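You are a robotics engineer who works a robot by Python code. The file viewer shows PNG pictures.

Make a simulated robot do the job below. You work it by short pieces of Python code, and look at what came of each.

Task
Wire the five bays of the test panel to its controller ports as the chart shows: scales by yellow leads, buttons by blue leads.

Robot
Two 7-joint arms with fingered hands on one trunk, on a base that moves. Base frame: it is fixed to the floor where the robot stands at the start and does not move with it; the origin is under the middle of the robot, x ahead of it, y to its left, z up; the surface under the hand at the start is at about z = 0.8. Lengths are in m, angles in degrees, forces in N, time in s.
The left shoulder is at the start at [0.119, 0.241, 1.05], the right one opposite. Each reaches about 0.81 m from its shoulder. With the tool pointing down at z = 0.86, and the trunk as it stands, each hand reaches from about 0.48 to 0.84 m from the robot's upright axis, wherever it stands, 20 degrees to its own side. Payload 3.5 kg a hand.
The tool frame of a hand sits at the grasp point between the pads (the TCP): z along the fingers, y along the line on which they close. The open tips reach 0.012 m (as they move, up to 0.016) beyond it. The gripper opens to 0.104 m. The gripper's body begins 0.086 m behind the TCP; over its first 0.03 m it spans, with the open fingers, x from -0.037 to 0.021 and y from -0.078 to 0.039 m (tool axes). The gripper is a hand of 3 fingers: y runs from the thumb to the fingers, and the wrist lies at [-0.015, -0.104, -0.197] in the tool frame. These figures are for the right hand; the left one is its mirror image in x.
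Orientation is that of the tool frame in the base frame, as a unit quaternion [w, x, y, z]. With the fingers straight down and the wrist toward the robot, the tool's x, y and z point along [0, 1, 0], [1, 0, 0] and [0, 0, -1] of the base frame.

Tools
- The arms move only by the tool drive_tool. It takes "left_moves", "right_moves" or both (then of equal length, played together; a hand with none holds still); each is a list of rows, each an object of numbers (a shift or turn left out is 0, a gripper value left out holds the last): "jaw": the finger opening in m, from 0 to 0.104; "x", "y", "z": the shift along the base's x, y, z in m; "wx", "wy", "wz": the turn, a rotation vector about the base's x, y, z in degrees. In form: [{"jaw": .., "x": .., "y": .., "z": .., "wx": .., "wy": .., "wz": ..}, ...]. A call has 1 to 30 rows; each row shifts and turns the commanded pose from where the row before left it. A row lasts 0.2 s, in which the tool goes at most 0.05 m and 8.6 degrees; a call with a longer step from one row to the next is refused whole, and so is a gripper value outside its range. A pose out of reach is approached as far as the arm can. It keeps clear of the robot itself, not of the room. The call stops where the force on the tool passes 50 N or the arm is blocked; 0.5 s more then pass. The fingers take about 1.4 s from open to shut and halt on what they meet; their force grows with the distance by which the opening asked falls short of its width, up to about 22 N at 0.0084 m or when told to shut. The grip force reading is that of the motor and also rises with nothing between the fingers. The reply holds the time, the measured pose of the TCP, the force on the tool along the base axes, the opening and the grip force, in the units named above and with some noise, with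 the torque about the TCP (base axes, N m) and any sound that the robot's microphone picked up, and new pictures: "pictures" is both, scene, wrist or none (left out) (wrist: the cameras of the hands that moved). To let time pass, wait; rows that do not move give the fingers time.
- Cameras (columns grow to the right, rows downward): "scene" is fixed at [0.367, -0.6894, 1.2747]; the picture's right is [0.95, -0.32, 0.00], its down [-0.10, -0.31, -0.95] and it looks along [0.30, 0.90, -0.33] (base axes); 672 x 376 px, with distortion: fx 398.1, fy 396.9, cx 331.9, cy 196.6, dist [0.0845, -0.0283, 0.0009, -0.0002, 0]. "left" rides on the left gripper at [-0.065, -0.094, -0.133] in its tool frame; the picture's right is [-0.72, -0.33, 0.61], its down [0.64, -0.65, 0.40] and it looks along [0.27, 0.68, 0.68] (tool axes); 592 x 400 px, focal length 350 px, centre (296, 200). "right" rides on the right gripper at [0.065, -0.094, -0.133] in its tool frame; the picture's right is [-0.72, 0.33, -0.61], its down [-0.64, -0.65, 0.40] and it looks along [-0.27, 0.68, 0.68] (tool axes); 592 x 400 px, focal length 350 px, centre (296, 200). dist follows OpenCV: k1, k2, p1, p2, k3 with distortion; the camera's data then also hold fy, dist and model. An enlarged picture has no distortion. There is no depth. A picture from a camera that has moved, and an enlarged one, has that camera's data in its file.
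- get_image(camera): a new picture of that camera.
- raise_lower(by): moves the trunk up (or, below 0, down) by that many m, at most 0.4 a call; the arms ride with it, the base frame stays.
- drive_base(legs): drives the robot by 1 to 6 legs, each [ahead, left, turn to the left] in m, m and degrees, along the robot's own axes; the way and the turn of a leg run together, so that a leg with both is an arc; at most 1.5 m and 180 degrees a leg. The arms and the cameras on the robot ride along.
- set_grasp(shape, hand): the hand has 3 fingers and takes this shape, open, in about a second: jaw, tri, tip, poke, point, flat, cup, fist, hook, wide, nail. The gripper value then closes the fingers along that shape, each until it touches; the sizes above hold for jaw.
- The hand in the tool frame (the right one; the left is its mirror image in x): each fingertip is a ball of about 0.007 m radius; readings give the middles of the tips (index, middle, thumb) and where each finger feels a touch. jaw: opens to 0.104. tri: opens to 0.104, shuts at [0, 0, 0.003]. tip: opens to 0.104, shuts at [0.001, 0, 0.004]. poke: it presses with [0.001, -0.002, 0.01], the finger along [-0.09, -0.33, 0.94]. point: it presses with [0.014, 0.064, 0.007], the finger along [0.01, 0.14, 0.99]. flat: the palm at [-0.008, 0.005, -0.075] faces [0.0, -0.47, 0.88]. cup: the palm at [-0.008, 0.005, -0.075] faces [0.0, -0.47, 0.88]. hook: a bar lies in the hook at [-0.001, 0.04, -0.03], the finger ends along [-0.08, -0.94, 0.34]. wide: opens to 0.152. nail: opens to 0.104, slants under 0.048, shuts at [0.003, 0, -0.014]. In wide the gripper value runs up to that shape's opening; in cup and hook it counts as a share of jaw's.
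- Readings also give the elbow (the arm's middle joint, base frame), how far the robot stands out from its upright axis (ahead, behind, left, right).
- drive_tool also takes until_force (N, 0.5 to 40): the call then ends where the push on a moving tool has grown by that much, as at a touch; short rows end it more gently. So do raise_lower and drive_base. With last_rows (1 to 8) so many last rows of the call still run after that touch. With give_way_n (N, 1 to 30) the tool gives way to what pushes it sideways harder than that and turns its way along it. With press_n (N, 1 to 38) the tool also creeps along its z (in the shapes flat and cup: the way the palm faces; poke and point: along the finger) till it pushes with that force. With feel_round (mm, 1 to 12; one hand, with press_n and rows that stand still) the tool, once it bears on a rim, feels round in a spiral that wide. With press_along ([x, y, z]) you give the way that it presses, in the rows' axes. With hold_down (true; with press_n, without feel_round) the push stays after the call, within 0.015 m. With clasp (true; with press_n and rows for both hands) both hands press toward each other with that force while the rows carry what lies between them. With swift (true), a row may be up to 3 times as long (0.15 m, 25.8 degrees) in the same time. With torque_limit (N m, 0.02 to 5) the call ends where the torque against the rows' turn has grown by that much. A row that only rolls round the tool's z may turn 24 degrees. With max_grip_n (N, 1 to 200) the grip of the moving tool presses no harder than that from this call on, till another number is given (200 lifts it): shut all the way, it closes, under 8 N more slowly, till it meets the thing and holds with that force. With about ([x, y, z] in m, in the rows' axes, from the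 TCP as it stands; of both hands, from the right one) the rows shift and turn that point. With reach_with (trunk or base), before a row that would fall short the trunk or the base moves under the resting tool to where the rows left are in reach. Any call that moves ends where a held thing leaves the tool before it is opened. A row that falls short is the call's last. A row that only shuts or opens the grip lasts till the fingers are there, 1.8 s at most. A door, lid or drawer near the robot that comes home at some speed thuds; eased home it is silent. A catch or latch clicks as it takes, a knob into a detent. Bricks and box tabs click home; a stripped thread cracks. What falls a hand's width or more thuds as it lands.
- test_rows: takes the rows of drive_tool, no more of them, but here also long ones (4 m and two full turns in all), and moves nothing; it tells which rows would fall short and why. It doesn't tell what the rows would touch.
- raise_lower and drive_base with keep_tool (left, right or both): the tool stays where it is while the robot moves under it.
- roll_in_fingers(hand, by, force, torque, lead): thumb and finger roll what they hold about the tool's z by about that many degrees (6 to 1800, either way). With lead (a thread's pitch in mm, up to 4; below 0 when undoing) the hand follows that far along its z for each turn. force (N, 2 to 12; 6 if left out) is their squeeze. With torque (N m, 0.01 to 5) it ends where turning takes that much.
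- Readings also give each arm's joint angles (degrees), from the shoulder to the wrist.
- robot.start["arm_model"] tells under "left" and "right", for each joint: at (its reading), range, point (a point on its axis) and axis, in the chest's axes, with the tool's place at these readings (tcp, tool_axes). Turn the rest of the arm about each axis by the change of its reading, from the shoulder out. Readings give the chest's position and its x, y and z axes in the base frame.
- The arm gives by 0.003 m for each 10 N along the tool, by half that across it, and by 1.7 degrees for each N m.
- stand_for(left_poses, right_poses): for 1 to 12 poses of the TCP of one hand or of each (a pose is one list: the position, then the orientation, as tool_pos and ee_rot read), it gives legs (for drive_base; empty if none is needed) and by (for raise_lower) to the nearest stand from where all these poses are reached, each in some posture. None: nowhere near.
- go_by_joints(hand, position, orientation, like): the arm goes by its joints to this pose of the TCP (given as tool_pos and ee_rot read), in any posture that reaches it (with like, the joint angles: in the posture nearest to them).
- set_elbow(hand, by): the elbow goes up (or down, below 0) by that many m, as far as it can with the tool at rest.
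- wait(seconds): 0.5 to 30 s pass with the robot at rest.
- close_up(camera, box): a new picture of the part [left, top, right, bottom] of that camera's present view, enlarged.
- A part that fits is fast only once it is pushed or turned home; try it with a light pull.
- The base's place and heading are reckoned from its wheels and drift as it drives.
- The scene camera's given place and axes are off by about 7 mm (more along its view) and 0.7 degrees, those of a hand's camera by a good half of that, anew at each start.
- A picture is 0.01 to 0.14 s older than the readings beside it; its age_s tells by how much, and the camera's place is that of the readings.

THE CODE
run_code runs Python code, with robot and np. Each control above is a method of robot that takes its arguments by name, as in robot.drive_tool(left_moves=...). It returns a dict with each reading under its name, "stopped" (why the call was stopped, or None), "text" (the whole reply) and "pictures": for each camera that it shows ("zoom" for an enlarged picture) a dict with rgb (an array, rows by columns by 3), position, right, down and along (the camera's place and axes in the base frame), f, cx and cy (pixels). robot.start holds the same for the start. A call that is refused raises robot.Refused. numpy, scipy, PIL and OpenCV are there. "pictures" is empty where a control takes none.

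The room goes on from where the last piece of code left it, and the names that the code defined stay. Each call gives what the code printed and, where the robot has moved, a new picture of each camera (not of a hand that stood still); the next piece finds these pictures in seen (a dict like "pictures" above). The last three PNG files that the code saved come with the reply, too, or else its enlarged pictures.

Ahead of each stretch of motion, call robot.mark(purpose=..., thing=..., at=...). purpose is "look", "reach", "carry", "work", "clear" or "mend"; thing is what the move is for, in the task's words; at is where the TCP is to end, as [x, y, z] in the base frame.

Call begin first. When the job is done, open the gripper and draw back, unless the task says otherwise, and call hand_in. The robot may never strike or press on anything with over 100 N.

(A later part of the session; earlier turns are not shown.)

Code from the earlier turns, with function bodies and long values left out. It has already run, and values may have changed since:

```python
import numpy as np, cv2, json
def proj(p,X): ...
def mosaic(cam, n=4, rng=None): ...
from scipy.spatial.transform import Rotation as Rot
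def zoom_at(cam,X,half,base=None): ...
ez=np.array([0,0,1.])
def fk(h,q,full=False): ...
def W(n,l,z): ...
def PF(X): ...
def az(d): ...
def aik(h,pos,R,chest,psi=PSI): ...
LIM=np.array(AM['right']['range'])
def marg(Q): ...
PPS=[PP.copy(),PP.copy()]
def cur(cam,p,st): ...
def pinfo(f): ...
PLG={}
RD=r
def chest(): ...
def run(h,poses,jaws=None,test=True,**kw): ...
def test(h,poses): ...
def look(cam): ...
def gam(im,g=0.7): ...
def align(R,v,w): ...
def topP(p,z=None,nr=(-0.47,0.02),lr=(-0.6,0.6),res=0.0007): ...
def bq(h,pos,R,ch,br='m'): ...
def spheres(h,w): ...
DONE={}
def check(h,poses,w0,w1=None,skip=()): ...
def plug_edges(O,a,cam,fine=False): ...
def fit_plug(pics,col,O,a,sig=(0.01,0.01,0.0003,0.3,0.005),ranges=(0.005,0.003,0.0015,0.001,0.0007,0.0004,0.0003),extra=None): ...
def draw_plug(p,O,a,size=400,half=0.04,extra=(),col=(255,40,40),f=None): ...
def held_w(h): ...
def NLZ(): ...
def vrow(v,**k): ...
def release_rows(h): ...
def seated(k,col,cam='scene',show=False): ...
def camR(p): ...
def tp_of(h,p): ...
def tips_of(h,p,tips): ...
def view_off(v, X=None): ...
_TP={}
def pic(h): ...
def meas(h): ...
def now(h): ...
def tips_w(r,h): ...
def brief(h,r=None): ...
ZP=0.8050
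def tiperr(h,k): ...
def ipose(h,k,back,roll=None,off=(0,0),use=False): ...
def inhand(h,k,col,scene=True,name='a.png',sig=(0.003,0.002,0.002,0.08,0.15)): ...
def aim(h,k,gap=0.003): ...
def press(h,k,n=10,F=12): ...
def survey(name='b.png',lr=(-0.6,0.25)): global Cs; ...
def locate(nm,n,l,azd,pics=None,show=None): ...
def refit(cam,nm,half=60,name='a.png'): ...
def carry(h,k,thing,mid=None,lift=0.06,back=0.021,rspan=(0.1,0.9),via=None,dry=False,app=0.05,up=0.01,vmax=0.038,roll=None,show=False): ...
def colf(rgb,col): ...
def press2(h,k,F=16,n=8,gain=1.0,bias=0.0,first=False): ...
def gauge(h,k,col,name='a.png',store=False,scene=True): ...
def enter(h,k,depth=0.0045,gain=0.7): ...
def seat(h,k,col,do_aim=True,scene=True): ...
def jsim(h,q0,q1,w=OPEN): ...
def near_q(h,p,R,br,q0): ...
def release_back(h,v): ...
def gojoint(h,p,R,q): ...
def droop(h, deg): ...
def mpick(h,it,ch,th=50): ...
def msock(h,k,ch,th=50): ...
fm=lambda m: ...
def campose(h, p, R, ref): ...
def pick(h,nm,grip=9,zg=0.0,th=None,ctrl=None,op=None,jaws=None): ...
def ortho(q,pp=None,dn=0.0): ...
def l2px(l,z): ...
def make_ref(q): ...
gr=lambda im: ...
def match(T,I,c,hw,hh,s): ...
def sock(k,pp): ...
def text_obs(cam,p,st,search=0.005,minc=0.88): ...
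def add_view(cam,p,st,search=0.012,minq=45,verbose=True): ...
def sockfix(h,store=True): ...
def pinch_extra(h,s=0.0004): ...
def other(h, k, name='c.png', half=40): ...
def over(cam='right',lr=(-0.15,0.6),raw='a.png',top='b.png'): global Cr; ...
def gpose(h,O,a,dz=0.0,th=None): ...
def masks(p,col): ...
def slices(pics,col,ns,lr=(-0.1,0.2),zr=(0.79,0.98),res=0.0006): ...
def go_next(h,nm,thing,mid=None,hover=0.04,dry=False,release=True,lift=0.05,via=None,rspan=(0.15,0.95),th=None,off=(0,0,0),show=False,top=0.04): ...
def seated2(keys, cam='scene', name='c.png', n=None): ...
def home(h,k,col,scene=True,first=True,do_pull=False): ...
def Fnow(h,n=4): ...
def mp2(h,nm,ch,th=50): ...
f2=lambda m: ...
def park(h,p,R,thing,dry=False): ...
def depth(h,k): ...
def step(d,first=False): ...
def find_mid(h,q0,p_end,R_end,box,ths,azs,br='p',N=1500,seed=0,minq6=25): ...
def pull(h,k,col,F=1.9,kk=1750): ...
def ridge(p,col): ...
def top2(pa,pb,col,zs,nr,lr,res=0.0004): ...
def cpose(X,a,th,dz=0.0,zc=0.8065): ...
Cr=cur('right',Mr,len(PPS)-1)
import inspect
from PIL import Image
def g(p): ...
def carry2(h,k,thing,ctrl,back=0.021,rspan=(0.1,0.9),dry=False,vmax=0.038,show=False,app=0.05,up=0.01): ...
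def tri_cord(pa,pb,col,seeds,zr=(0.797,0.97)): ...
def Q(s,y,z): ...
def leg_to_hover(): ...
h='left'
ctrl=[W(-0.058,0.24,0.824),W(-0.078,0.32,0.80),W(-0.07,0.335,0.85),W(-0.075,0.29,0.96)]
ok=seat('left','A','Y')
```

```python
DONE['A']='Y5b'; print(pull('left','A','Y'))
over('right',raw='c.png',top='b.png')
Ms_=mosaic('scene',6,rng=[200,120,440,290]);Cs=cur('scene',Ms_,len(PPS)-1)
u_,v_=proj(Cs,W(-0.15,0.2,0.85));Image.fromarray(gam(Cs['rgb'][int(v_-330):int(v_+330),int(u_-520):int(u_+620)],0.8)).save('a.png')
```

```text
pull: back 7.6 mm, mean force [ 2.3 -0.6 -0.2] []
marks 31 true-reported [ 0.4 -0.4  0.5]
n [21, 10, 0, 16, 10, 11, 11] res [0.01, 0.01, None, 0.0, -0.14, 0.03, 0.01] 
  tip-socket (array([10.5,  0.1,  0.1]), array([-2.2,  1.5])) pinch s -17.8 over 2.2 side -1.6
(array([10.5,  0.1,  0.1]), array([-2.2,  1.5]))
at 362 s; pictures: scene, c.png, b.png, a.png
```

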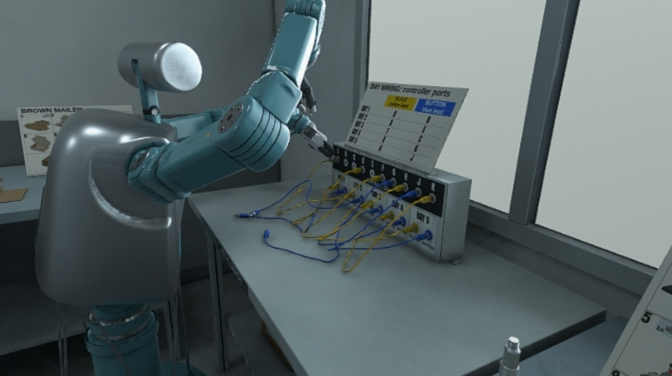

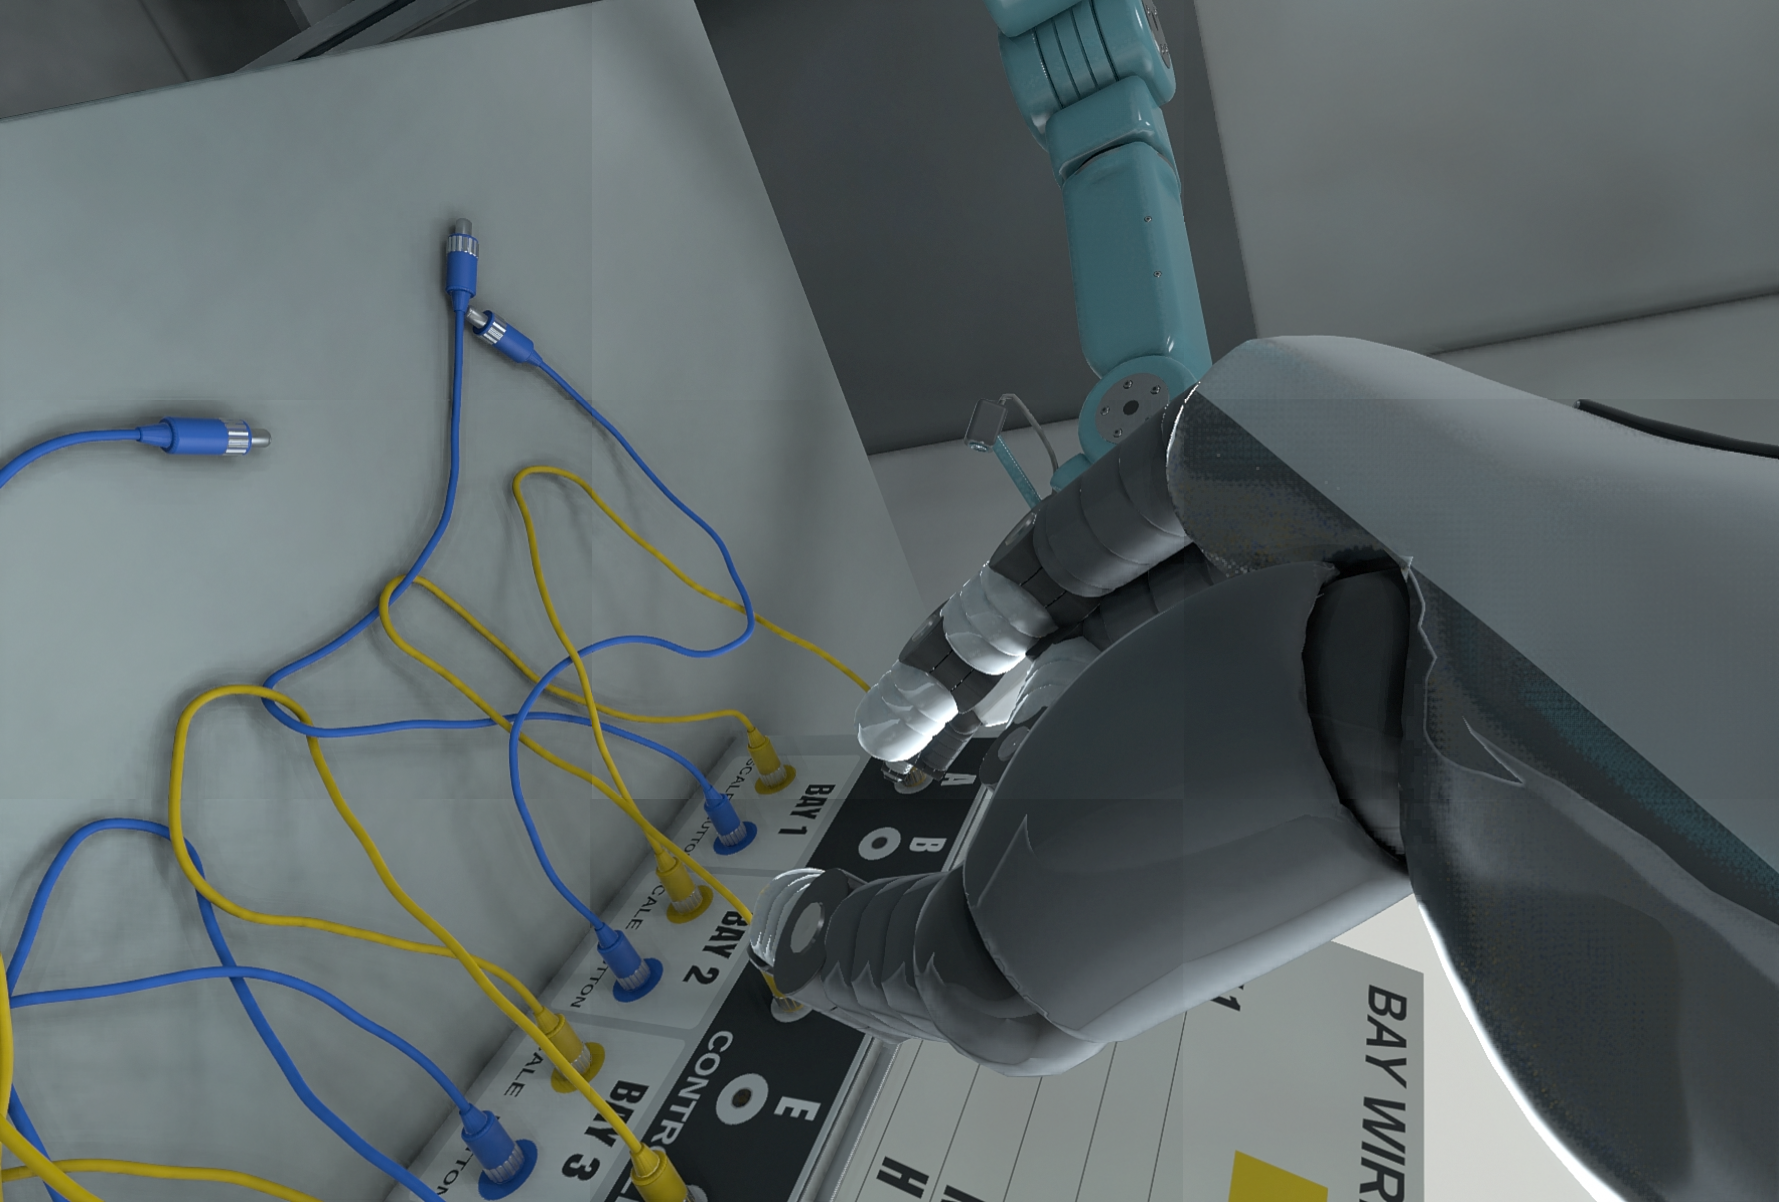

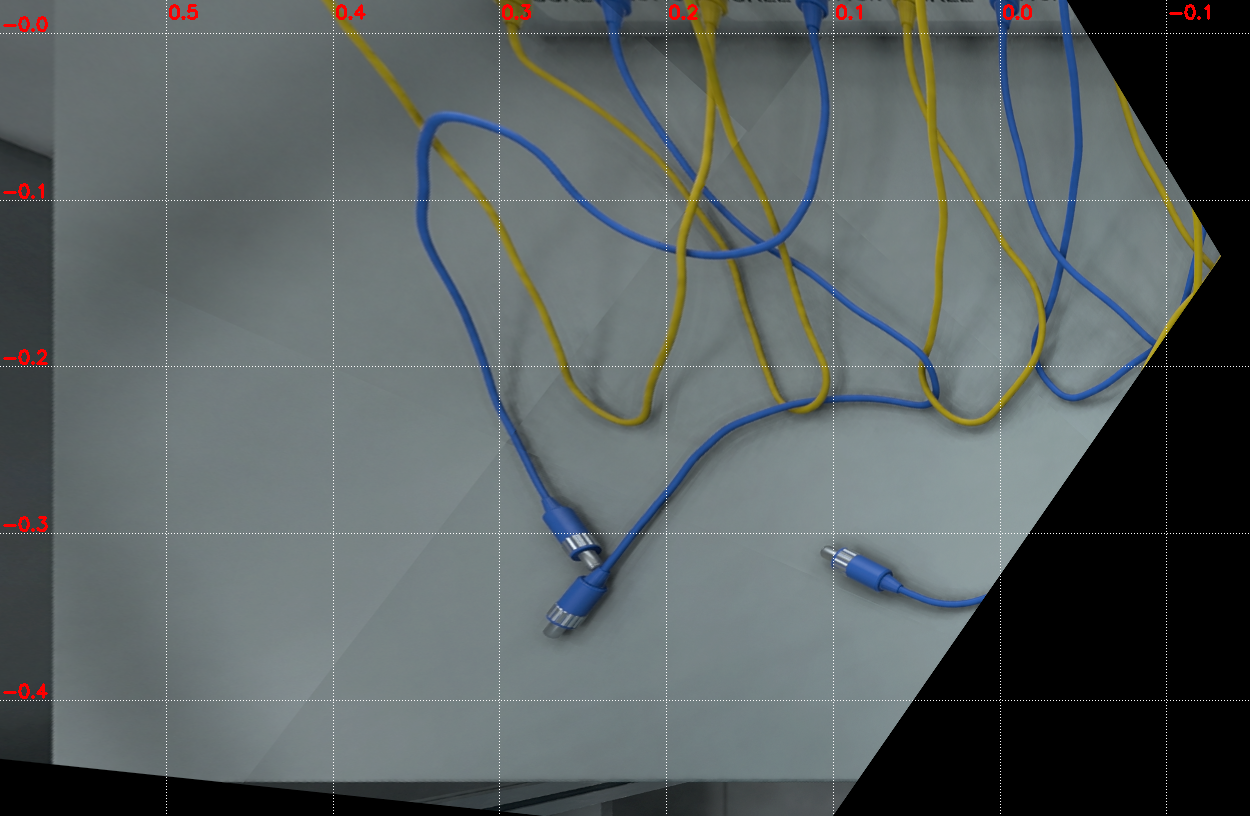

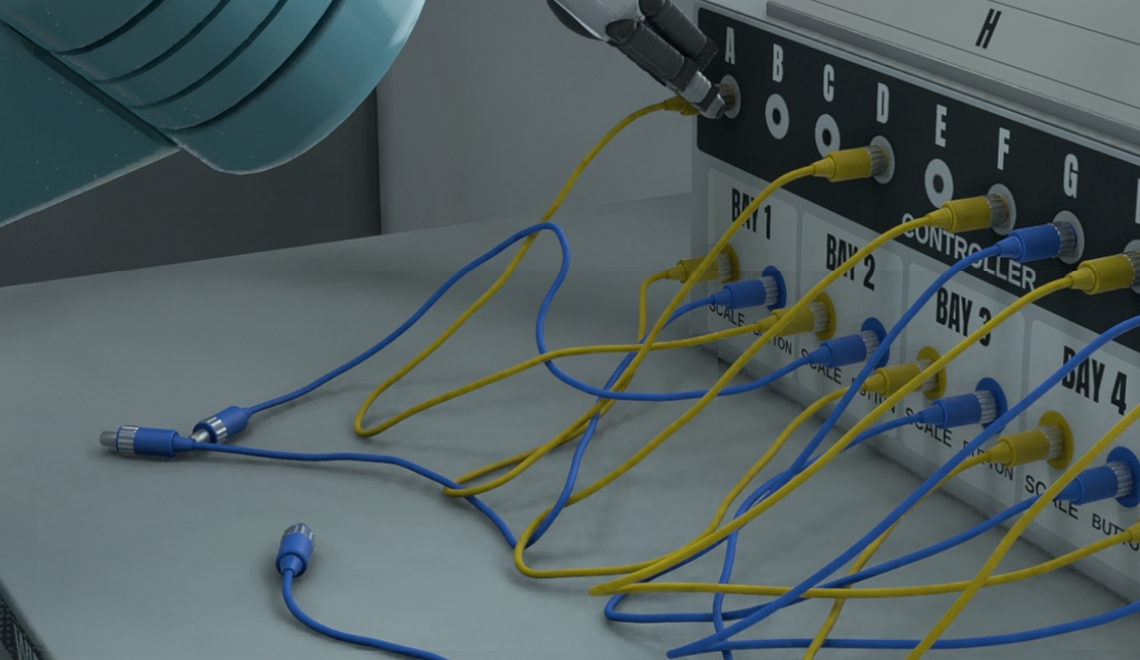

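```python
i1=locate('Be2',-0.296,0.259,-148,pics=[Cr,Cs]);i2=locate('Bc2',-0.338,0.255,142,pics=[Cr,Cs]);i3=locate('Bd1',-0.322,0.078,63,pics=[Cr,Cs])
Image.fromarray(np.hstack([i1,i2,i3])).save('a.png')
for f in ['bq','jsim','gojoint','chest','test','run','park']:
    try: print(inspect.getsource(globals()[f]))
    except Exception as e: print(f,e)
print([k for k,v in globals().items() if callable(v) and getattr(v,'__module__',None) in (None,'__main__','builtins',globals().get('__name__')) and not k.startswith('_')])
```

```text
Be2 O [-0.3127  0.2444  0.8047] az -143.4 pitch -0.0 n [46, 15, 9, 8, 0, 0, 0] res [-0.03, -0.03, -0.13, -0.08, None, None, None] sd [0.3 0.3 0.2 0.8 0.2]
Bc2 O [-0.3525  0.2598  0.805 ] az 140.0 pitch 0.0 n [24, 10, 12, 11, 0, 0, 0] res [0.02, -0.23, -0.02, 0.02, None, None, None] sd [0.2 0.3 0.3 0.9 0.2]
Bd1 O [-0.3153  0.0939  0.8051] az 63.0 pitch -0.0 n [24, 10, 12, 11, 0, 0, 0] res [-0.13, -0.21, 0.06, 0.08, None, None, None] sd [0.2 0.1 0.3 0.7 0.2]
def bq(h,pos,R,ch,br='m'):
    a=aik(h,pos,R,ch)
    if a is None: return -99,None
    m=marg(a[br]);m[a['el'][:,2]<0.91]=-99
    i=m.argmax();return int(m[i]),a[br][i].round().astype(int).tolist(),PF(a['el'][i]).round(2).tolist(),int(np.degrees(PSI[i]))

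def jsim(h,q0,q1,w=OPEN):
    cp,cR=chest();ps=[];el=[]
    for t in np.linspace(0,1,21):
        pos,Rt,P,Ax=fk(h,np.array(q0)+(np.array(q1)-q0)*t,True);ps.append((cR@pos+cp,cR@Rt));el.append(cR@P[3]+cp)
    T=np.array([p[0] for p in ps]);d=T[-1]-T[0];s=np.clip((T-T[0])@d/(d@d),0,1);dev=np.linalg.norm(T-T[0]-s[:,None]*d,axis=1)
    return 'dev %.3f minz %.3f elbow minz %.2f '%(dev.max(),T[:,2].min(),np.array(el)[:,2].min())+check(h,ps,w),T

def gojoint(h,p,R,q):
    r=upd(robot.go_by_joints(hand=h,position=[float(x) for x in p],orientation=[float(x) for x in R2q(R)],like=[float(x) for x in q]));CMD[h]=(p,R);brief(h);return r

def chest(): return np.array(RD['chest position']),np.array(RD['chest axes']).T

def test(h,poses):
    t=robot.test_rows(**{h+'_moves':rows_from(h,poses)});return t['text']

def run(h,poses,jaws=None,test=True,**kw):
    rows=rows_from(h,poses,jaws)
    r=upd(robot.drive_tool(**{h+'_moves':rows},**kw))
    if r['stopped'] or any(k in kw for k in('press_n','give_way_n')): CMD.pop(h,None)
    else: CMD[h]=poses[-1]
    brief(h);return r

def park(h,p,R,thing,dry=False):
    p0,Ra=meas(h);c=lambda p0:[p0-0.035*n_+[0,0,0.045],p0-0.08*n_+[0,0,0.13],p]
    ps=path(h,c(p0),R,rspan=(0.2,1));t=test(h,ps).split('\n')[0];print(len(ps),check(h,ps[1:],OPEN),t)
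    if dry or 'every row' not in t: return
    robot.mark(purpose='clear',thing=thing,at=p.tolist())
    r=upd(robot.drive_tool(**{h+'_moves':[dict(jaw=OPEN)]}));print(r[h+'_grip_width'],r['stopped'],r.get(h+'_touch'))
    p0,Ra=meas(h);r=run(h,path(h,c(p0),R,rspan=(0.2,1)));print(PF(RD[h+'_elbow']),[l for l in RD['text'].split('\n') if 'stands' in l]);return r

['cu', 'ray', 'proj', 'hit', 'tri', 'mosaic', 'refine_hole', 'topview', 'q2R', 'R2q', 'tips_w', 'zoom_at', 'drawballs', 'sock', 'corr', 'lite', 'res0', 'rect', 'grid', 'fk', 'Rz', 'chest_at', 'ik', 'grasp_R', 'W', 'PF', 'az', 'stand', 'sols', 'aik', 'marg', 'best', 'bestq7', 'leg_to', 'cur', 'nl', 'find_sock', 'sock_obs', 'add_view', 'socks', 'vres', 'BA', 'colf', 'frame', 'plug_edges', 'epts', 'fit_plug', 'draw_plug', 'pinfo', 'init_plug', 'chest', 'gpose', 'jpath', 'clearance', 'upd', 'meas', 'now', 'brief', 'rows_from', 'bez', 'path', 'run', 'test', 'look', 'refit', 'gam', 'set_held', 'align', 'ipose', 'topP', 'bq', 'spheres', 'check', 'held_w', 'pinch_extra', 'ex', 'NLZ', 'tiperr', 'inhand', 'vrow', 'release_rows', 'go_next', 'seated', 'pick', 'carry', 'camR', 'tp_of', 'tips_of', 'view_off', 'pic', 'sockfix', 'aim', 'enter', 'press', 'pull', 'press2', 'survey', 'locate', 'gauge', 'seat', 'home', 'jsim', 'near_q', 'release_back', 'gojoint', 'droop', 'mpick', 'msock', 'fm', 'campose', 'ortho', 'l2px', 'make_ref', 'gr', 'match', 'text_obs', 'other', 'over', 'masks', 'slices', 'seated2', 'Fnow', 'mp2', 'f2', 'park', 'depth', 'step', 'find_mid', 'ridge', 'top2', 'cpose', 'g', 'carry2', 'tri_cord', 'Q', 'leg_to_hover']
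at 362 s; pictures: a.png
```

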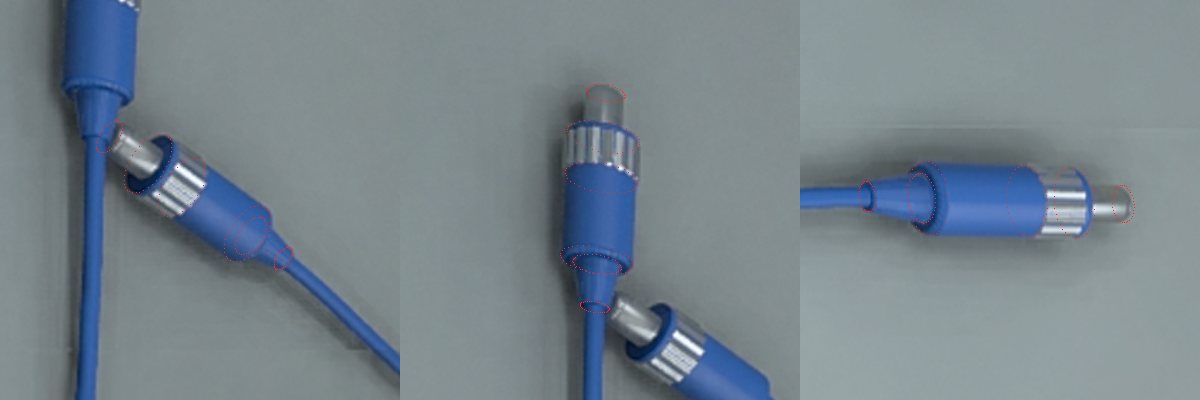

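```python
zr_=cur('right',zoom_at('right',W(-0.305,0.252,ZP),35,pic('right')),len(PPS)-1)
zs_=cur('scene',zoom_at('scene',W(-0.305,0.252,ZP),20,look('scene')[0]),len(PPS)-1)
f=PLG['Be2'];a0=f['a']-0.2*ez;a0/=np.linalg.norm(a0)
g_=fit_plug([zr_,zs_],'B',f['O'],a0,sig=(0.01,0.01,0.002,0.3,0.3),ranges=(0.004,0.003,0.0015,0.001,0.001));print(pinfo(g_))
Image.fromarray(np.hstack([draw_plug(zr_,g_['O'],g_['a'],450,0.045),draw_plug(zs_,g_['O'],g_['a'],450,0.045)])).save('a.png')
PLG['Be2']=g_
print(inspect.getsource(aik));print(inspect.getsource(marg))
ch=chest()
print(RD['left_joints'] if 'left_joints' in RD else [k for k in RD if 'left' in k])
for nm in ['Be2','Bc2','Bd1']:
    f=PLG[nm]
    for h in ['left','right']:
        for th in (20,30,40,50):
            p,R=gpose(h,f['O'],f['a'],0,th)
            a_=aik(h,p,R,ch)
            print(nm,h,th,[(br,bq(h,p,R,ch,br)) for br in (a_.keys() if a_ else []) if br not in('el',)])
```

```text
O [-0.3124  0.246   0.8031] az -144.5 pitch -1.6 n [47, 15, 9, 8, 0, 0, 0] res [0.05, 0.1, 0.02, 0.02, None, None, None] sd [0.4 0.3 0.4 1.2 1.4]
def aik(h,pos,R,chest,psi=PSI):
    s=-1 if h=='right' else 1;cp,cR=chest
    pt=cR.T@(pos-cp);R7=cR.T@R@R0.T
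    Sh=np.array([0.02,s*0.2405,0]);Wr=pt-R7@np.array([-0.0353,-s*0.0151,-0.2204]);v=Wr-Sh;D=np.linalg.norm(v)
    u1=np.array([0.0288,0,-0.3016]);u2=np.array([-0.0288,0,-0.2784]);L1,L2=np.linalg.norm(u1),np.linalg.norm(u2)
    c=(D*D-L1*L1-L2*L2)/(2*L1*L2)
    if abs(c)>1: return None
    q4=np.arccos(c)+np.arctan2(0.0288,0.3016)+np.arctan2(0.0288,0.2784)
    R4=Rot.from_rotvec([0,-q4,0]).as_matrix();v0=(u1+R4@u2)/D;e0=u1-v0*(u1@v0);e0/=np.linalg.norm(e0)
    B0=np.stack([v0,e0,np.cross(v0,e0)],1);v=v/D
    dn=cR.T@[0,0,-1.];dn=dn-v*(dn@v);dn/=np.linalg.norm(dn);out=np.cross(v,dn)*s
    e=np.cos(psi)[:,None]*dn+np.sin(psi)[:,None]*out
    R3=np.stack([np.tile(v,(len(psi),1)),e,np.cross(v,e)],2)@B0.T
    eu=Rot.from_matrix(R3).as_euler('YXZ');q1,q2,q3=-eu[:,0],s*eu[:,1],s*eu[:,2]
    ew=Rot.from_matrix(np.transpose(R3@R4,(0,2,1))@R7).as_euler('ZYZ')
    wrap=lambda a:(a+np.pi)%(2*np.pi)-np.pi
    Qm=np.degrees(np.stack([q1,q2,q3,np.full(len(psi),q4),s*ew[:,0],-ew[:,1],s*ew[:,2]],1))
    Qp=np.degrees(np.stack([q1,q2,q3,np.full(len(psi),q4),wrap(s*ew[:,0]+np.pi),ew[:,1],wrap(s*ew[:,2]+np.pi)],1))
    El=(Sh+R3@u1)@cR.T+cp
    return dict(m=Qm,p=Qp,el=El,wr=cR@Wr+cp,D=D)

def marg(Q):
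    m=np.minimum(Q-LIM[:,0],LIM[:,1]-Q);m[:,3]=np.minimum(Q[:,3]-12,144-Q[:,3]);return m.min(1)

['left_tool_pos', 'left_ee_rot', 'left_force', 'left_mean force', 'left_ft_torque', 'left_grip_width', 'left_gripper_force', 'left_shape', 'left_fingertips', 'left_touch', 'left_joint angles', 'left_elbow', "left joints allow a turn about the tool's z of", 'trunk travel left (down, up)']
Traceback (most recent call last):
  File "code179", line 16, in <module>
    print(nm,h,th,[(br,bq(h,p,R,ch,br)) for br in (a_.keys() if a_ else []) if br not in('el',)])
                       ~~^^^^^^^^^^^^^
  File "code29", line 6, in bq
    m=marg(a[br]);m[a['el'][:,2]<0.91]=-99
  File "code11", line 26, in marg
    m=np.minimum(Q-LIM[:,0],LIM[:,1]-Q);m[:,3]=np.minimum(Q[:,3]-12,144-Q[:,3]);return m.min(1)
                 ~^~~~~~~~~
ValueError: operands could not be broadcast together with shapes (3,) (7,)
at 362 s; pictures: a.png
```

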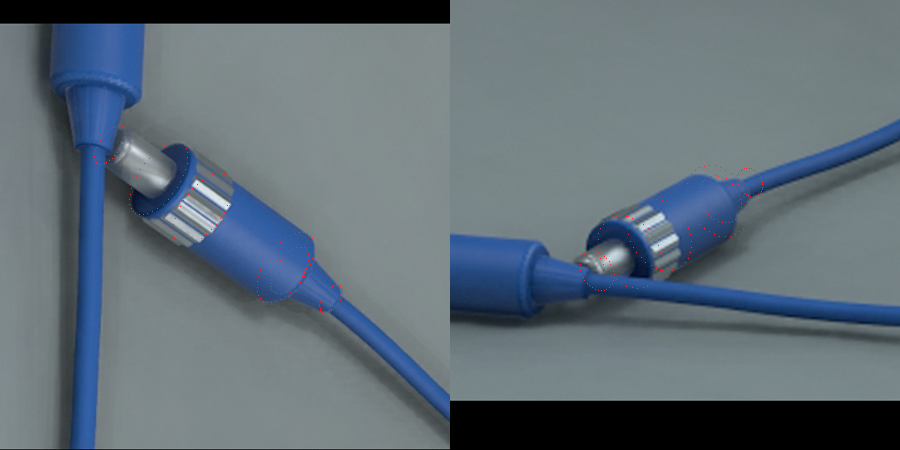

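```python
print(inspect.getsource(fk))
import re
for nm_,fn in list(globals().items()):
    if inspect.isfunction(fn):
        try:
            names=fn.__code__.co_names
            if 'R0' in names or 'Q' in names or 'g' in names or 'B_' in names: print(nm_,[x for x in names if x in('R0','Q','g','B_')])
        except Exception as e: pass
print(fk('left',np.zeros(7))[1].round(3),fk('right',np.zeros(7))[1].round(3))
```

```text
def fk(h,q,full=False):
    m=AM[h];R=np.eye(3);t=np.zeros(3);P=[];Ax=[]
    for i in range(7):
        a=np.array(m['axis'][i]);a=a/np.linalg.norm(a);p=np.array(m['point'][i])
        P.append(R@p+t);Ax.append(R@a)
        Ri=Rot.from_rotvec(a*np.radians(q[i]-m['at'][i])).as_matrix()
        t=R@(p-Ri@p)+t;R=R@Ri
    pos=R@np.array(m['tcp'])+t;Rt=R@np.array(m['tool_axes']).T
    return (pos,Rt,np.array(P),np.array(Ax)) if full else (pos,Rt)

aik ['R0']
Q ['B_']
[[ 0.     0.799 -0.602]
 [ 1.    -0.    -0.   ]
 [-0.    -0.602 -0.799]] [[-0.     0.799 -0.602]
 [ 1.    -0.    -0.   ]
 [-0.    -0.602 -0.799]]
at 362 s; pictures: none, as the robot has not moved
```

```python
R0=fk('left',np.zeros(7))[1]; R00=R0.copy()
ch=chest()
for h in ['left','right']:
    p,R=meas(h);a_=aik(h,p,R,ch);q=np.array(RD[h+'_joint angles']);i=np.abs(a_['m']-q).max(1).argmin();print(h,q.round(),a_['m'][i].round())
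print(LIM)
PLG['Be2']['O'][2]=ZP
for nm in ['Be2','Bc2','Bd1']:
    f=PLG[nm]
    for h in ['left','right']:
        for th in (20,30,40,50):
            p,R=gpose(h,f['O'],f['a'],0,th)
            print(nm,h,th,'m',bq(h,p,R,ch,'m'),' p',bq(h,p,R,ch,'p'))
```

```text
left [110.  32. -82.  88.  84. -45. -48.] [110.  32. -83.  88.  85. -45. -49.]
right [151.  62. -85.  96. 136. -88. -55.] [151.  63. -85.  96. 136. -88. -55.]
[[ -66.  170.]
 [ -23.  147.]
 [-147.  147.]
 [   2.  144.]
 [-164.  164.]
 [-115.  115.]
 [-172.  172.]]
Be2 left 20 m (7, [108, 13, -102, 88, 122, -108, -164], [-0.29, 0.46, 1.05], 100)  p (20, [124, 6, -123, 88, -43, 94, 4], [-0.3, 0.43, 1.12], 125)
Be2 left 30 m (6, [129, 1, -137, 83, 153, -91, 165], [-0.3, 0.41, 1.14], 140)  p (18, [124, 5, -129, 83, -34, 95, -9], [-0.3, 0.43, 1.12], 130)
Be2 left 40 m (10, [123, 4, -134, 76, 154, -98, 159], [-0.29, 0.42, 1.12], 135)  p (15, [121, 6, -130, 76, -29, 99, -18], [-0.29, 0.43, 1.11], 130)
Be2 left 50 m (9, [117, 6, -131, 69, 155, -105, 153], [-0.29, 0.43, 1.08], 130)  p (11, [119, 4, -136, 69, -22, 104, -29], [-0.29, 0.42, 1.09], 135)
Be2 right 20 m (-3, [110, -27, -104, 66, 92, -118, 138], [-0.33, 0.1, 1.06], 105)  p (-3, [110, -27, -104, 66, -88, 118, -42], [-0.33, 0.1, 1.06], 105)
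Be2 right 30 m (-9, [107, -33, -106, 51, 92, -123, 125], [-0.35, 0.13, 1.04], 105)  p (-9, [107, -33, -106, 51, -88, 123, -55], [-0.35, 0.13, 1.04], 105)
Be2 right 40 m (-18, [95, -42, -95, 26, 65, -133, 103], [-0.39, 0.16, 1.0], 85)  p (-18, [95, -42, -95, 26, -115, 133, -77], [-0.39, 0.16, 1.0], 85)
Be2 right 50 m (-99, None)  p (-99, None)
Bc2 left 20 m (16, [129, -7, -116, 112, 105, -98, 153], [-0.31, 0.36, 1.15], 125)  p (16, [129, -7, -116, 112, -75, 98, -27], [-0.31, 0.36, 1.15], 125)
Bc2 left 30 m (12, [126, -10, -118, 103, 110, -103, 143], [-0.31, 0.35, 1.13], 125)  p (12, [126, -10, -118, 103, -70, 103, -37], [-0.31, 0.35, 1.13], 125)
Bc2 left 40 m (8, [126, -15, -122, 94, 116, -105, 132], [-0.31, 0.32, 1.13], 130)  p (8, [126, -15, -122, 94, -64, 105, -48], [-0.31, 0.32, 1.13], 130)
Bc2 left 50 m (2, [124, -20, -128, 85, 121, -109, 121], [-0.32, 0.3, 1.11], 135)  p (2, [124, -20, -128, 85, -59, 109, -59], [-0.32, 0.3, 1.11], 135)
Bc2 right 20 m (11, [107, -11, -101, 70, 129, -104, -155], [-0.3, 0.03, 1.05], 100)  p (11, [107, -11, -101, 70, -51, 104, 25], [-0.3, 0.03, 1.05], 100)
Bc2 right 30 m (10, [103, -8, -98, 68, 130, -105, -162], [-0.3, 0.01, 1.03], 95)  p (13, [108, -9, -106, 68, -42, 101, 14], [-0.3, 0.02, 1.05], 105)
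Bc2 right 40 m (5, [96, -6, -91, 65, 128, -109, -166], [-0.3, 0.0, 1.0], 85)  p (14, [109, -8, -111, 65, -33, 100, 3], [-0.3, 0.01, 1.05], 110)
Bc2 right 50 m (2, [110, -10, -121, 60, 159, -101, 170], [-0.3, 0.02, 1.05], 119)  p (13, [108, -9, -117, 60, -24, 102, -8], [-0.3, 0.01, 1.04], 115)
Bd1 left 20 m (7, [106, -15, -99, 110, 51, -105, 90], [-0.31, 0.32, 1.04], 95)  p (7, [106, -15, -99, 110, -129, 105, -90], [-0.31, 0.32, 1.04], 95)
Bd1 left 30 m (1, [104, -21, -101, 104, 51, -112, 85], [-0.32, 0.29, 1.03], 95)  p (1, [104, -21, -101, 104, -129, 112, -95], [-0.32, 0.29, 1.03], 95)
Bd1 left 40 m (-4, [102, -27, -103, 97, 49, -118, 79], [-0.34, 0.26, 1.02], 95)  p (-4, [102, -27, -103, 97, -131, 118, -101], [-0.34, 0.26, 1.02], 95)
Bd1 left 50 m (-9, [99, -32, -106, 90, 45, -124, 72], [-0.35, 0.24, 1.01], 95)  p (-9, [99, -32, -106, 90, -135, 124, -108], [-0.35, 0.24, 1.01], 95)
Bd1 right 20 m (24, [70, 44, -56, 120, 107, -87, -90], [-0.39, -0.25, 0.92], 65)  p (24, [70, 44, -56, 120, -73, 87, 90], [-0.39, -0.25, 0.92], 65)
Bd1 right 30 m (20, [63, 49, -51, 123, 107, -81, -99], [-0.42, -0.27, 0.91], 65)  p (20, [63, 49, -51, 123, -73, 81, 81], [-0.42, -0.27, 0.91], 65)
Bd1 right 40 m (18, [59, 56, -51, 125, 111, -71, -112], [-0.45, -0.3, 0.92], 70)  p (18, [59, 56, -51, 125, -69, 71, 68], [-0.45, -0.3, 0.92], 70)
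Bd1 right 50 m (18, [49, 58, -44, 126, 114, -66, -124], [-0.48, -0.31, 0.91], 70)  p (18, [49, 58, -44, 126, -66, 66, 56], [-0.48, -0.31, 0.91], 70)
at 362 s; pictures: none, as the robot has not moved
```

```python
h='left'
for azd in (-120,-110,-100,-90,-80,-70,-60):
    for th in (30,40,50):
        aa=az(azd);p,R=gpose(h,W(-0.305,0.262,ZP)+0.018*aa,aa,0,th)
        cam=PF(p+R@np.array([-0.068,-0.104,-0.145])).round(2)
        print(azd,th,'m',bq(h,p,R,ch,'m')[:3],' p',bq(h,p,R,ch,'p')[:2],'cam',cam)
print(RD["left joints allow a turn about the tool's z of"])
```

```text
-120 30 m (17, [104, 26, -98, 92, 131, -98, -154], [-0.3, 0.53, 1.03])  p (27, [118, 21, -118, 92, -36, 88, 15]) cam [-0.15  0.33  0.9 ]
-120 40 m (12, [94, 28, -87, 89, 129, -103, -159], [-0.32, 0.54, 0.99])  p (26, [116, 24, -119, 89, -31, 89, 5]) cam [-0.14  0.34  0.88]
-120 50 m (6, [84, 29, -76, 85, 128, -109, -163], [-0.33, 0.54, 0.95])  p (24, [113, 25, -120, 85, -26, 91, -5]) cam [-0.13  0.35  0.85]
-110 30 m (23, [104, 30, -98, 95, 132, -91, -148], [-0.31, 0.55, 1.03])  p (31, [115, 27, -114, 95, -38, 83, 24]) cam [-0.16  0.35  0.9 ]
-110 40 m (19, [93, 33, -87, 93, 131, -95, -152], [-0.33, 0.56, 0.99])  p (31, [113, 30, -115, 93, -33, 83, 13]) cam [-0.16  0.37  0.88]
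-110 50 m (14, [82, 34, -74, 91, 129, -100, -157], [-0.34, 0.57, 0.95])  p (30, [111, 32, -116, 91, -28, 84, 3]) cam [-0.15  0.37  0.85]
-100 30 m (30, [104, 35, -98, 100, 133, -84, -141], [-0.32, 0.57, 1.03])  p (36, [112, 33, -110, 100, -40, 79, 33]) cam [-0.18  0.38  0.9 ]
-100 40 m (25, [92, 39, -86, 99, 131, -88, -146], [-0.34, 0.59, 0.99])  p (36, [110, 37, -111, 99, -35, 77, 22]) cam [-0.18  0.39  0.88]
-100 50 m (20, [80, 40, -72, 97, 129, -92, -151], [-0.36, 0.59, 0.94])  p (36, [103, 41, -105, 97, -34, 79, 14]) cam [-0.17  0.4   0.85]
-90 30 m (34, [99, 39, -92, 104, 129, -80, -131], [-0.34, 0.59, 1.02])  p (39, [109, 38, -105, 104, -44, 74, 43]) cam [-0.2  0.4  0.9]
-90 40 m (32, [91, 44, -85, 105, 130, -79, -139], [-0.36, 0.61, 0.99])  p (39, [101, 44, -98, 105, -43, 73, 35]) cam [-0.2   0.41  0.88]
-90 50 m (28, [71, 44, -63, 104, 125, -87, -143], [-0.39, 0.61, 0.92])  p (40, [92, 47, -91, 104, -42, 74, 26]) cam [-0.2   0.42  0.85]
-80 30 m (34, [88, 43, -78, 110, 121, -79, -118], [-0.36, 0.61, 0.98])  p (34, [88, 43, -78, 110, -59, 79, 62]) cam [-0.22  0.41  0.9 ]
-80 40 m (33, [72, 45, -62, 111, 118, -82, -125], [-0.39, 0.62, 0.93])  p (33, [72, 45, -62, 111, -62, 82, 55]) cam [-0.23  0.43  0.88]
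-80 50 m (33, [67, 48, -59, 111, 122, -78, -136], [-0.41, 0.63, 0.92])  p (33, [67, 48, -59, 111, -58, 78, 44]) cam [-0.23  0.44  0.85]
-70 30 m (29, [70, 42, -57, 115, 109, -84, -104], [-0.39, 0.61, 0.92])  p (29, [70, 42, -57, 115, -71, 84, 76]) cam [-0.25  0.42  0.9 ]
-70 40 m (26, [69, 49, -59, 117, 114, -74, -116], [-0.41, 0.63, 0.93])  p (26, [69, 49, -59, 117, -66, 74, 64]) cam [-0.26  0.44  0.88]
-70 50 m (26, [61, 52, -55, 118, 118, -69, -128], [-0.43, 0.65, 0.92])  p (26, [61, 52, -55, 118, -62, 69, 52]) cam [-0.26  0.45  0.85]
-60 30 m (23, [67, 46, -55, 120, 105, -78, -95], [-0.4, 0.62, 0.92])  p (23, [67, 46, -55, 120, -75, 78, 85]) cam [-0.28  0.43  0.9 ]
-60 40 m (20, [64, 52, -56, 123, 108, -67, -107], [-0.43, 0.65, 0.92])  p (20, [64, 52, -56, 123, -72, 67, 73]) cam [-0.29  0.44  0.88]
-60 50 m (19, [55, 56, -50, 125, 111, -61, -119], [-0.46, 0.66, 0.91])  p (19, [55, 56, -50, 125, -69, 61, 61]) cam [-0.29  0.45  0.85]
[140.0, -190.0]
at 362 s; pictures: none, as the robot has not moved
```

```python
h='left'
def landing(f,azd,s=-0.034,lat=0.015):
    a_=f['a'].copy();a_[2]=0;a_/=np.linalg.norm(a_);u_=np.cross(ez,a_);ah_=az(azd);uh_=np.cross(ez,ah_)
    T0=f['O']+s*a_+lat*u_;O_=T0-0.0228*uh_+0.0187*ah_;O_[2]=ZP
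    return dict(O=O_,a=ah_)
for azd,th in [(-112,50),(-112,47),(-118,47)]:
    PLG['tmp']=landing(PLG['Be2'],azd)
    ps=go_next(h,'tmp','blue plug',mid=[W(-0.2,0.28,1.02)],lift=0.05,hover=0.035,th=th,dry=True,show=(th==50),rspan=(0.1,0.85))
    p,R=gpose(h,PLG['tmp']['O'],PLG['tmp']['a'],0,th)
    t=test(h,ps+[(p,R),(p-0.011*az(azd)-0.015*np.cross(ez,az(azd)),R),(p,R)]);print(t[:400])
    if th==50:
        print(PF(np.array([x[0]+x[1]@np.array([-0.068,-0.104,-0.145]) for x in ps])).round(3))
```

```text
19 min clear panel/table/body-table/plugs [42. 35. 63. 11.] every row is in reach
[[-0.032  0.239  0.974]
 [-0.054  0.242  0.985]
 [-0.073  0.246  0.99 ]
 [-0.09   0.249  0.991]
 [-0.107  0.251  0.991]
 [-0.123  0.254  0.989]
 [-0.139  0.256  0.985]
 [-0.154  0.258  0.981]
 [-0.169  0.26   0.975]
 [-0.184  0.262  0.968]
 [-0.198  0.263  0.96 ]
 [-0.212  0.264  0.951]
 [-0.226  0.265  0.941]
 [-0.24   0.266  0.93 ]
 [-0.253  0.266  0.917]
 [-0.266  0.266  0.902]
 [-0.279  0.265  0.884]
 [-0.292  0.264  0.857]
 [-0.295  0.264  0.844]]
every row is in reach
left fingertips at the last pose, as now bent (base frame): [[0.511, 0.559, 0.806], [0.533, 0.597, 0.854], [0.533, 0.554, 0.809]]
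[[-0.178  0.348  1.032]
 [-0.191  0.363  1.042]
 [-0.194  0.382  1.045]
 [-0.195  0.399  1.045]
 [-0.193  0.414  1.043]
 [-0.189  0.426  1.04 ]
 [-0.183  0.435  1.035]
 [-0.176  0.442  1.029]
 [-0.169  0.445  1.022]
 [-0.161  0.446  1.014]
 [-0.153  0.443  1.005]
 [-0.146  0.438  0.995]
 [-0.139  0.43   0.984]
 [-0.134  0.419  0.972]
 [-0.13   0.406  0.958]
 [-0.128  0.391  0.943]
 [-0.128  0.374  0.925]
 [-0.138  0.369  0.898]
 [-0.14   0.368  0.885]]
19 min clear panel/table/body-table/plugs [42. 35. 71. 11.] every row is in reach
every row is in reach
left fingertips at the last pose, as now bent (base frame): [[0.511, 0.559, 0.806], [0.532, 0.595, 0.856], [0.533, 0.554, 0.809]]
19 min clear panel/table/body-table/plugs [42. 35. 71. 11.] every row is in reach
every row is in reach
left fingertips at the last pose, as now bent (base frame): [[0.511, 0.562, 0.806], [0.537, 0.595, 0.856], [0.533, 0.555, 0.81]]
at 362 s; pictures: scene
```

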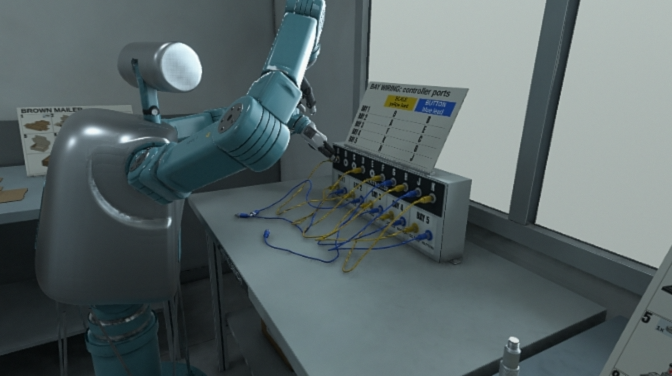

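```python
AZH=-115
PLG['tmp']=landing(PLG['Be2'],AZH)
ps=go_next(h,'tmp','blue plug',mid=[W(-0.2,0.28,1.02)],lift=0.05,hover=0.035,dry=True,rspan=(0.1,0.85))
p,R=gpose(h,PLG['tmp']['O'],PLG['tmp']['a'],0,50)
t=test(h,ps+[(p,R),(p-0.011*az(AZH)-0.015*np.cross(ez,az(AZH)),R),(p,R)]).split('\n')[0];print(t)
if 'every row' in t:
    r=go_next(h,'tmp','free plug of the blue lead of bay 2 button',mid=[W(-0.2,0.28,1.02)],lift=0.05,hover=0.035,rspan=(0.1,0.85))
    refit('left','Be2',half=80)
    Image.fromarray(gam(zoom_at('right',W(-0.29,0.27,0.83),70,pic('right'))['rgb'],0.8)).save('c.png')
```

```text
19 min clear panel/table/body-table/plugs [42. 35. 63. 11.] every row is in reach
every row is in reach
19 min clear panel/table/body-table/plugs [42. 35. 63. 11.] every row is in reach
opened 0.0262 None None
t 368.0 stopped None | PF [-0.2947  0.2639  0.8467] F [ 0.4 -0.6  0. ] w 0.0263 g 0.1 q [85, 30, -70, 87, 131, -108, -156] rd-pic [-0.3 -1.   0.1] err [-0.4 -0.8  3.1] 0.4
Be2 O [-0.3157  0.2459  0.806 ] az -144.0 pitch 0.3 n [24, 0, 9, 13, 11, 11, 11] res [0.01, None, 0.02, -0.03, -0.05, 0.02, -0.01] sd [0.7 0.  0.3 0.2 0.3] moved [-3.4 -0.1  1. ]
at 368 s; pictures: scene, left, a.png, c.png
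```

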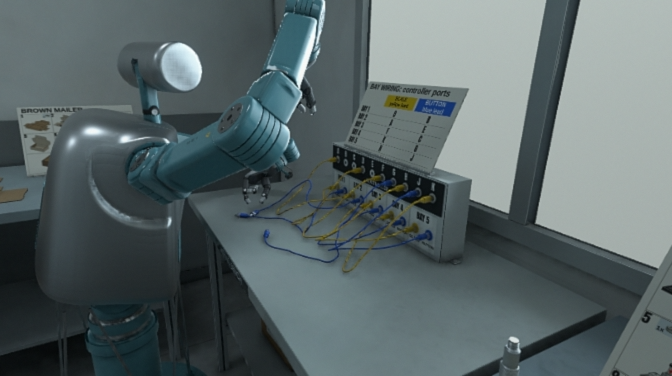

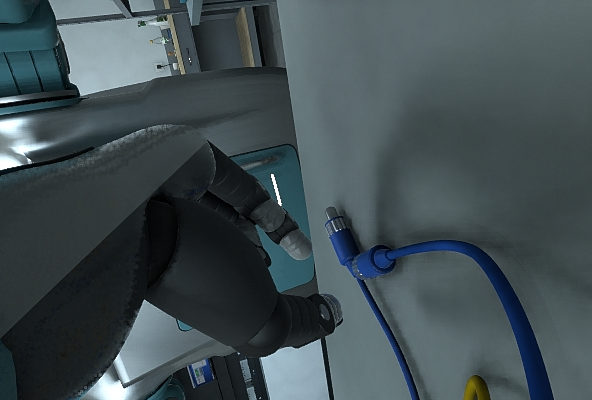

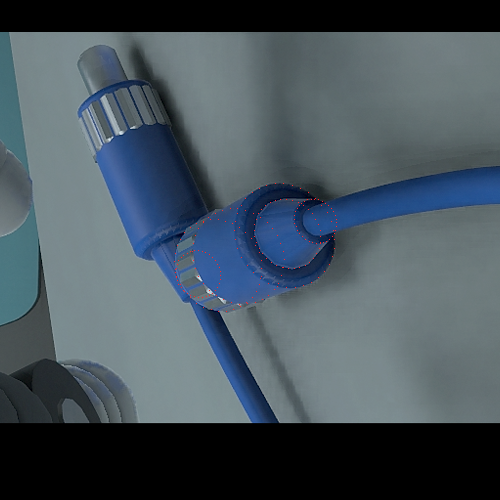

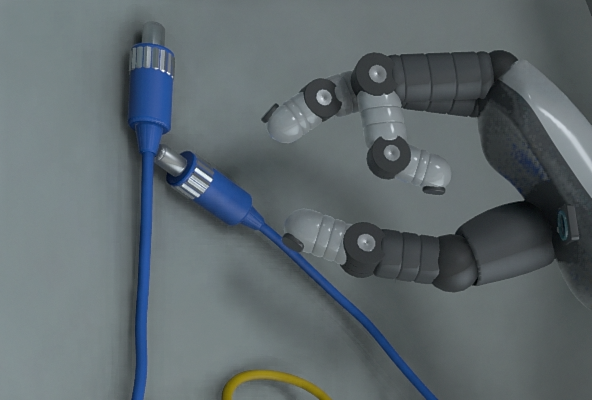

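```python
f=PLG['Be2'];f['O']=W(-0.3145,0.246,ZP)
PLG['tmp']=landing(f,AZH,s=-0.035,lat=0.0165);ah=az(AZH);uh=np.cross(ez,ah)
p,R=gpose(h,PLG['tmp']['O'],ah,0,50);p0,_=now(h)
a_=f['a'].copy();a_[2]=0;a_/=np.linalg.norm(a_);u_=np.cross(ez,a_)
P_=f['O']-0.008*a_;T0=f['O']-0.035*a_+0.0165*u_
def thumb_at(deg,lat):
    Rr=Rot.from_rotvec([0,0,np.radians(deg)]).as_matrix();return P_+Rr@(-0.027*a_+lat*u_)
way=[p+(p0-p)*0.7,p+(p0-p)*0.3,p+[0,0,0.002]]+[p+[0,0,0.0005]+thumb_at(d,0.012)-T0 for d in (6,18,28,32)]
print(((np.array(way)-p)@np.stack([ah,uh,ez],1)*1e3).round(1))
ps=[(x,R) for x in way];print(test(h,ps).split('\n')[0])
r=run(h,ps)
zr_=cur('right',zoom_at('right',W(-0.30,0.262,0.81),45,pic('right')),len(PPS)-1)
Image.fromarray(gam(zr_['rgb'],0.8)).save('c.png')
```

```text
[[  0.3   0.2  26.7]
 [  0.1   0.1  11.4]
 [  0.    0.    2. ]
 [ -4.5  -5.9   0.5]
 [ -8.6 -10.6   0.5]
 [-11.2 -15.1   0.5]
 [-12.  -17.    0.5]]
every row is in reach
t 369.7 stopped None | PF [-0.303   0.2811  0.8094] F [ 1.7 -2.5  9.2] w 0.0226 g 0.0 q [80, 34, -70, 89, 127, -108, -160] rd-pic [-1.  -0.6  0.2] err [ 2.2 -1.3  0.3] 0.6
   > left_touch: [[-0.0022, 0.0204, 0.0121], -, [-0.0016, -0.0244, 0.0121]]
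at 370 s; pictures: scene, left, c.png
```

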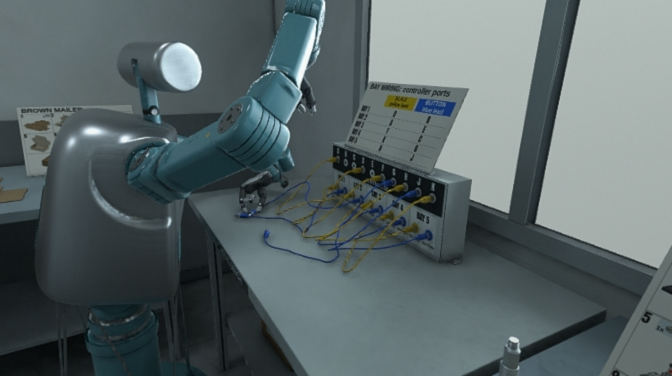

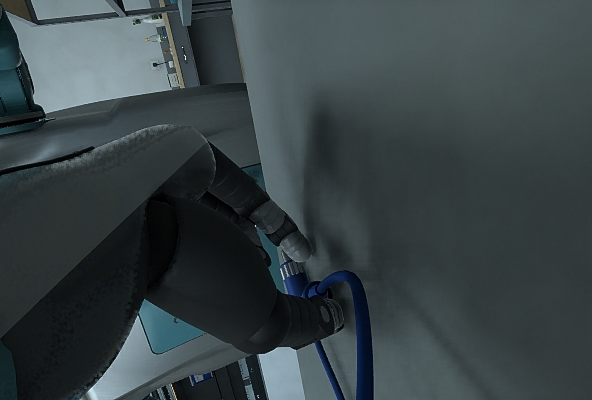

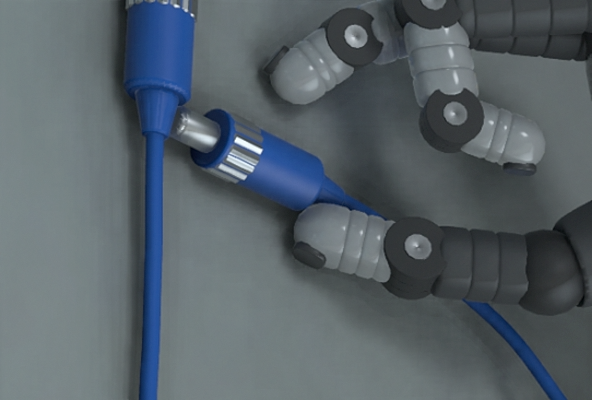

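```python
zs_=cur('scene',zoom_at('scene',W(-0.305,0.262,0.81),22,look('scene')[0]),len(PPS)-1)
zl_=cur('left',zoom_at('left',W(-0.300,0.262,0.805),70,pic('left')),len(PPS)-1)
i1=locate('Be2',-0.302,0.259,-134,pics=[zr_])
T=np.array(tips_w(RD,'left'));print(PF(T).round(4))
def dots(pz,pts,rad=0.007):
    im=np.ascontiguousarray(gam(pz['rgb'],0.8))
    for X_ in pts:
        u_,v_=proj(pz,X_);d=(X_-pz['position'])@pz['along'];cv2.circle(im,(int(u_),int(v_)),int(rad*pz['f']/d),(255,0,0),1)
    return im
f=PLG['Be2'];pts=[T[0],T[2]]
ims=[cv2.resize(dots(z,pts),(592,400)) for z in (zr_,zs_,zl_)]
Image.fromarray(np.hstack(ims)).save('b.png');Image.fromarray(i1).save('a.png')
a_=f['a'].copy();a_[2]=0;u_=np.cross(ez,a_);print(((T-f['O'])@np.stack([a_,u_,ez],1)*1e3).round(1))
```

```text
Be2 O [-0.3168  0.248   0.805 ] az -132.3 pitch -0.0 n [22, 7, 9, 8, 0, 0, 0] res [0.03, 0.04, -0.06, -0.19, None, None, None] sd [0.4 0.2 0.3 0.9 0.2]
[[-0.3212  0.2857  0.8072]
 [-0.2873  0.3069  0.8472]
 [-0.2848  0.2683  0.8075]]
[[-24.9 -28.6   2.2]
 [-63.4 -17.8  42.2]
 [-36.5  10.    2.5]]
at 370 s; pictures: b.png, a.png
```

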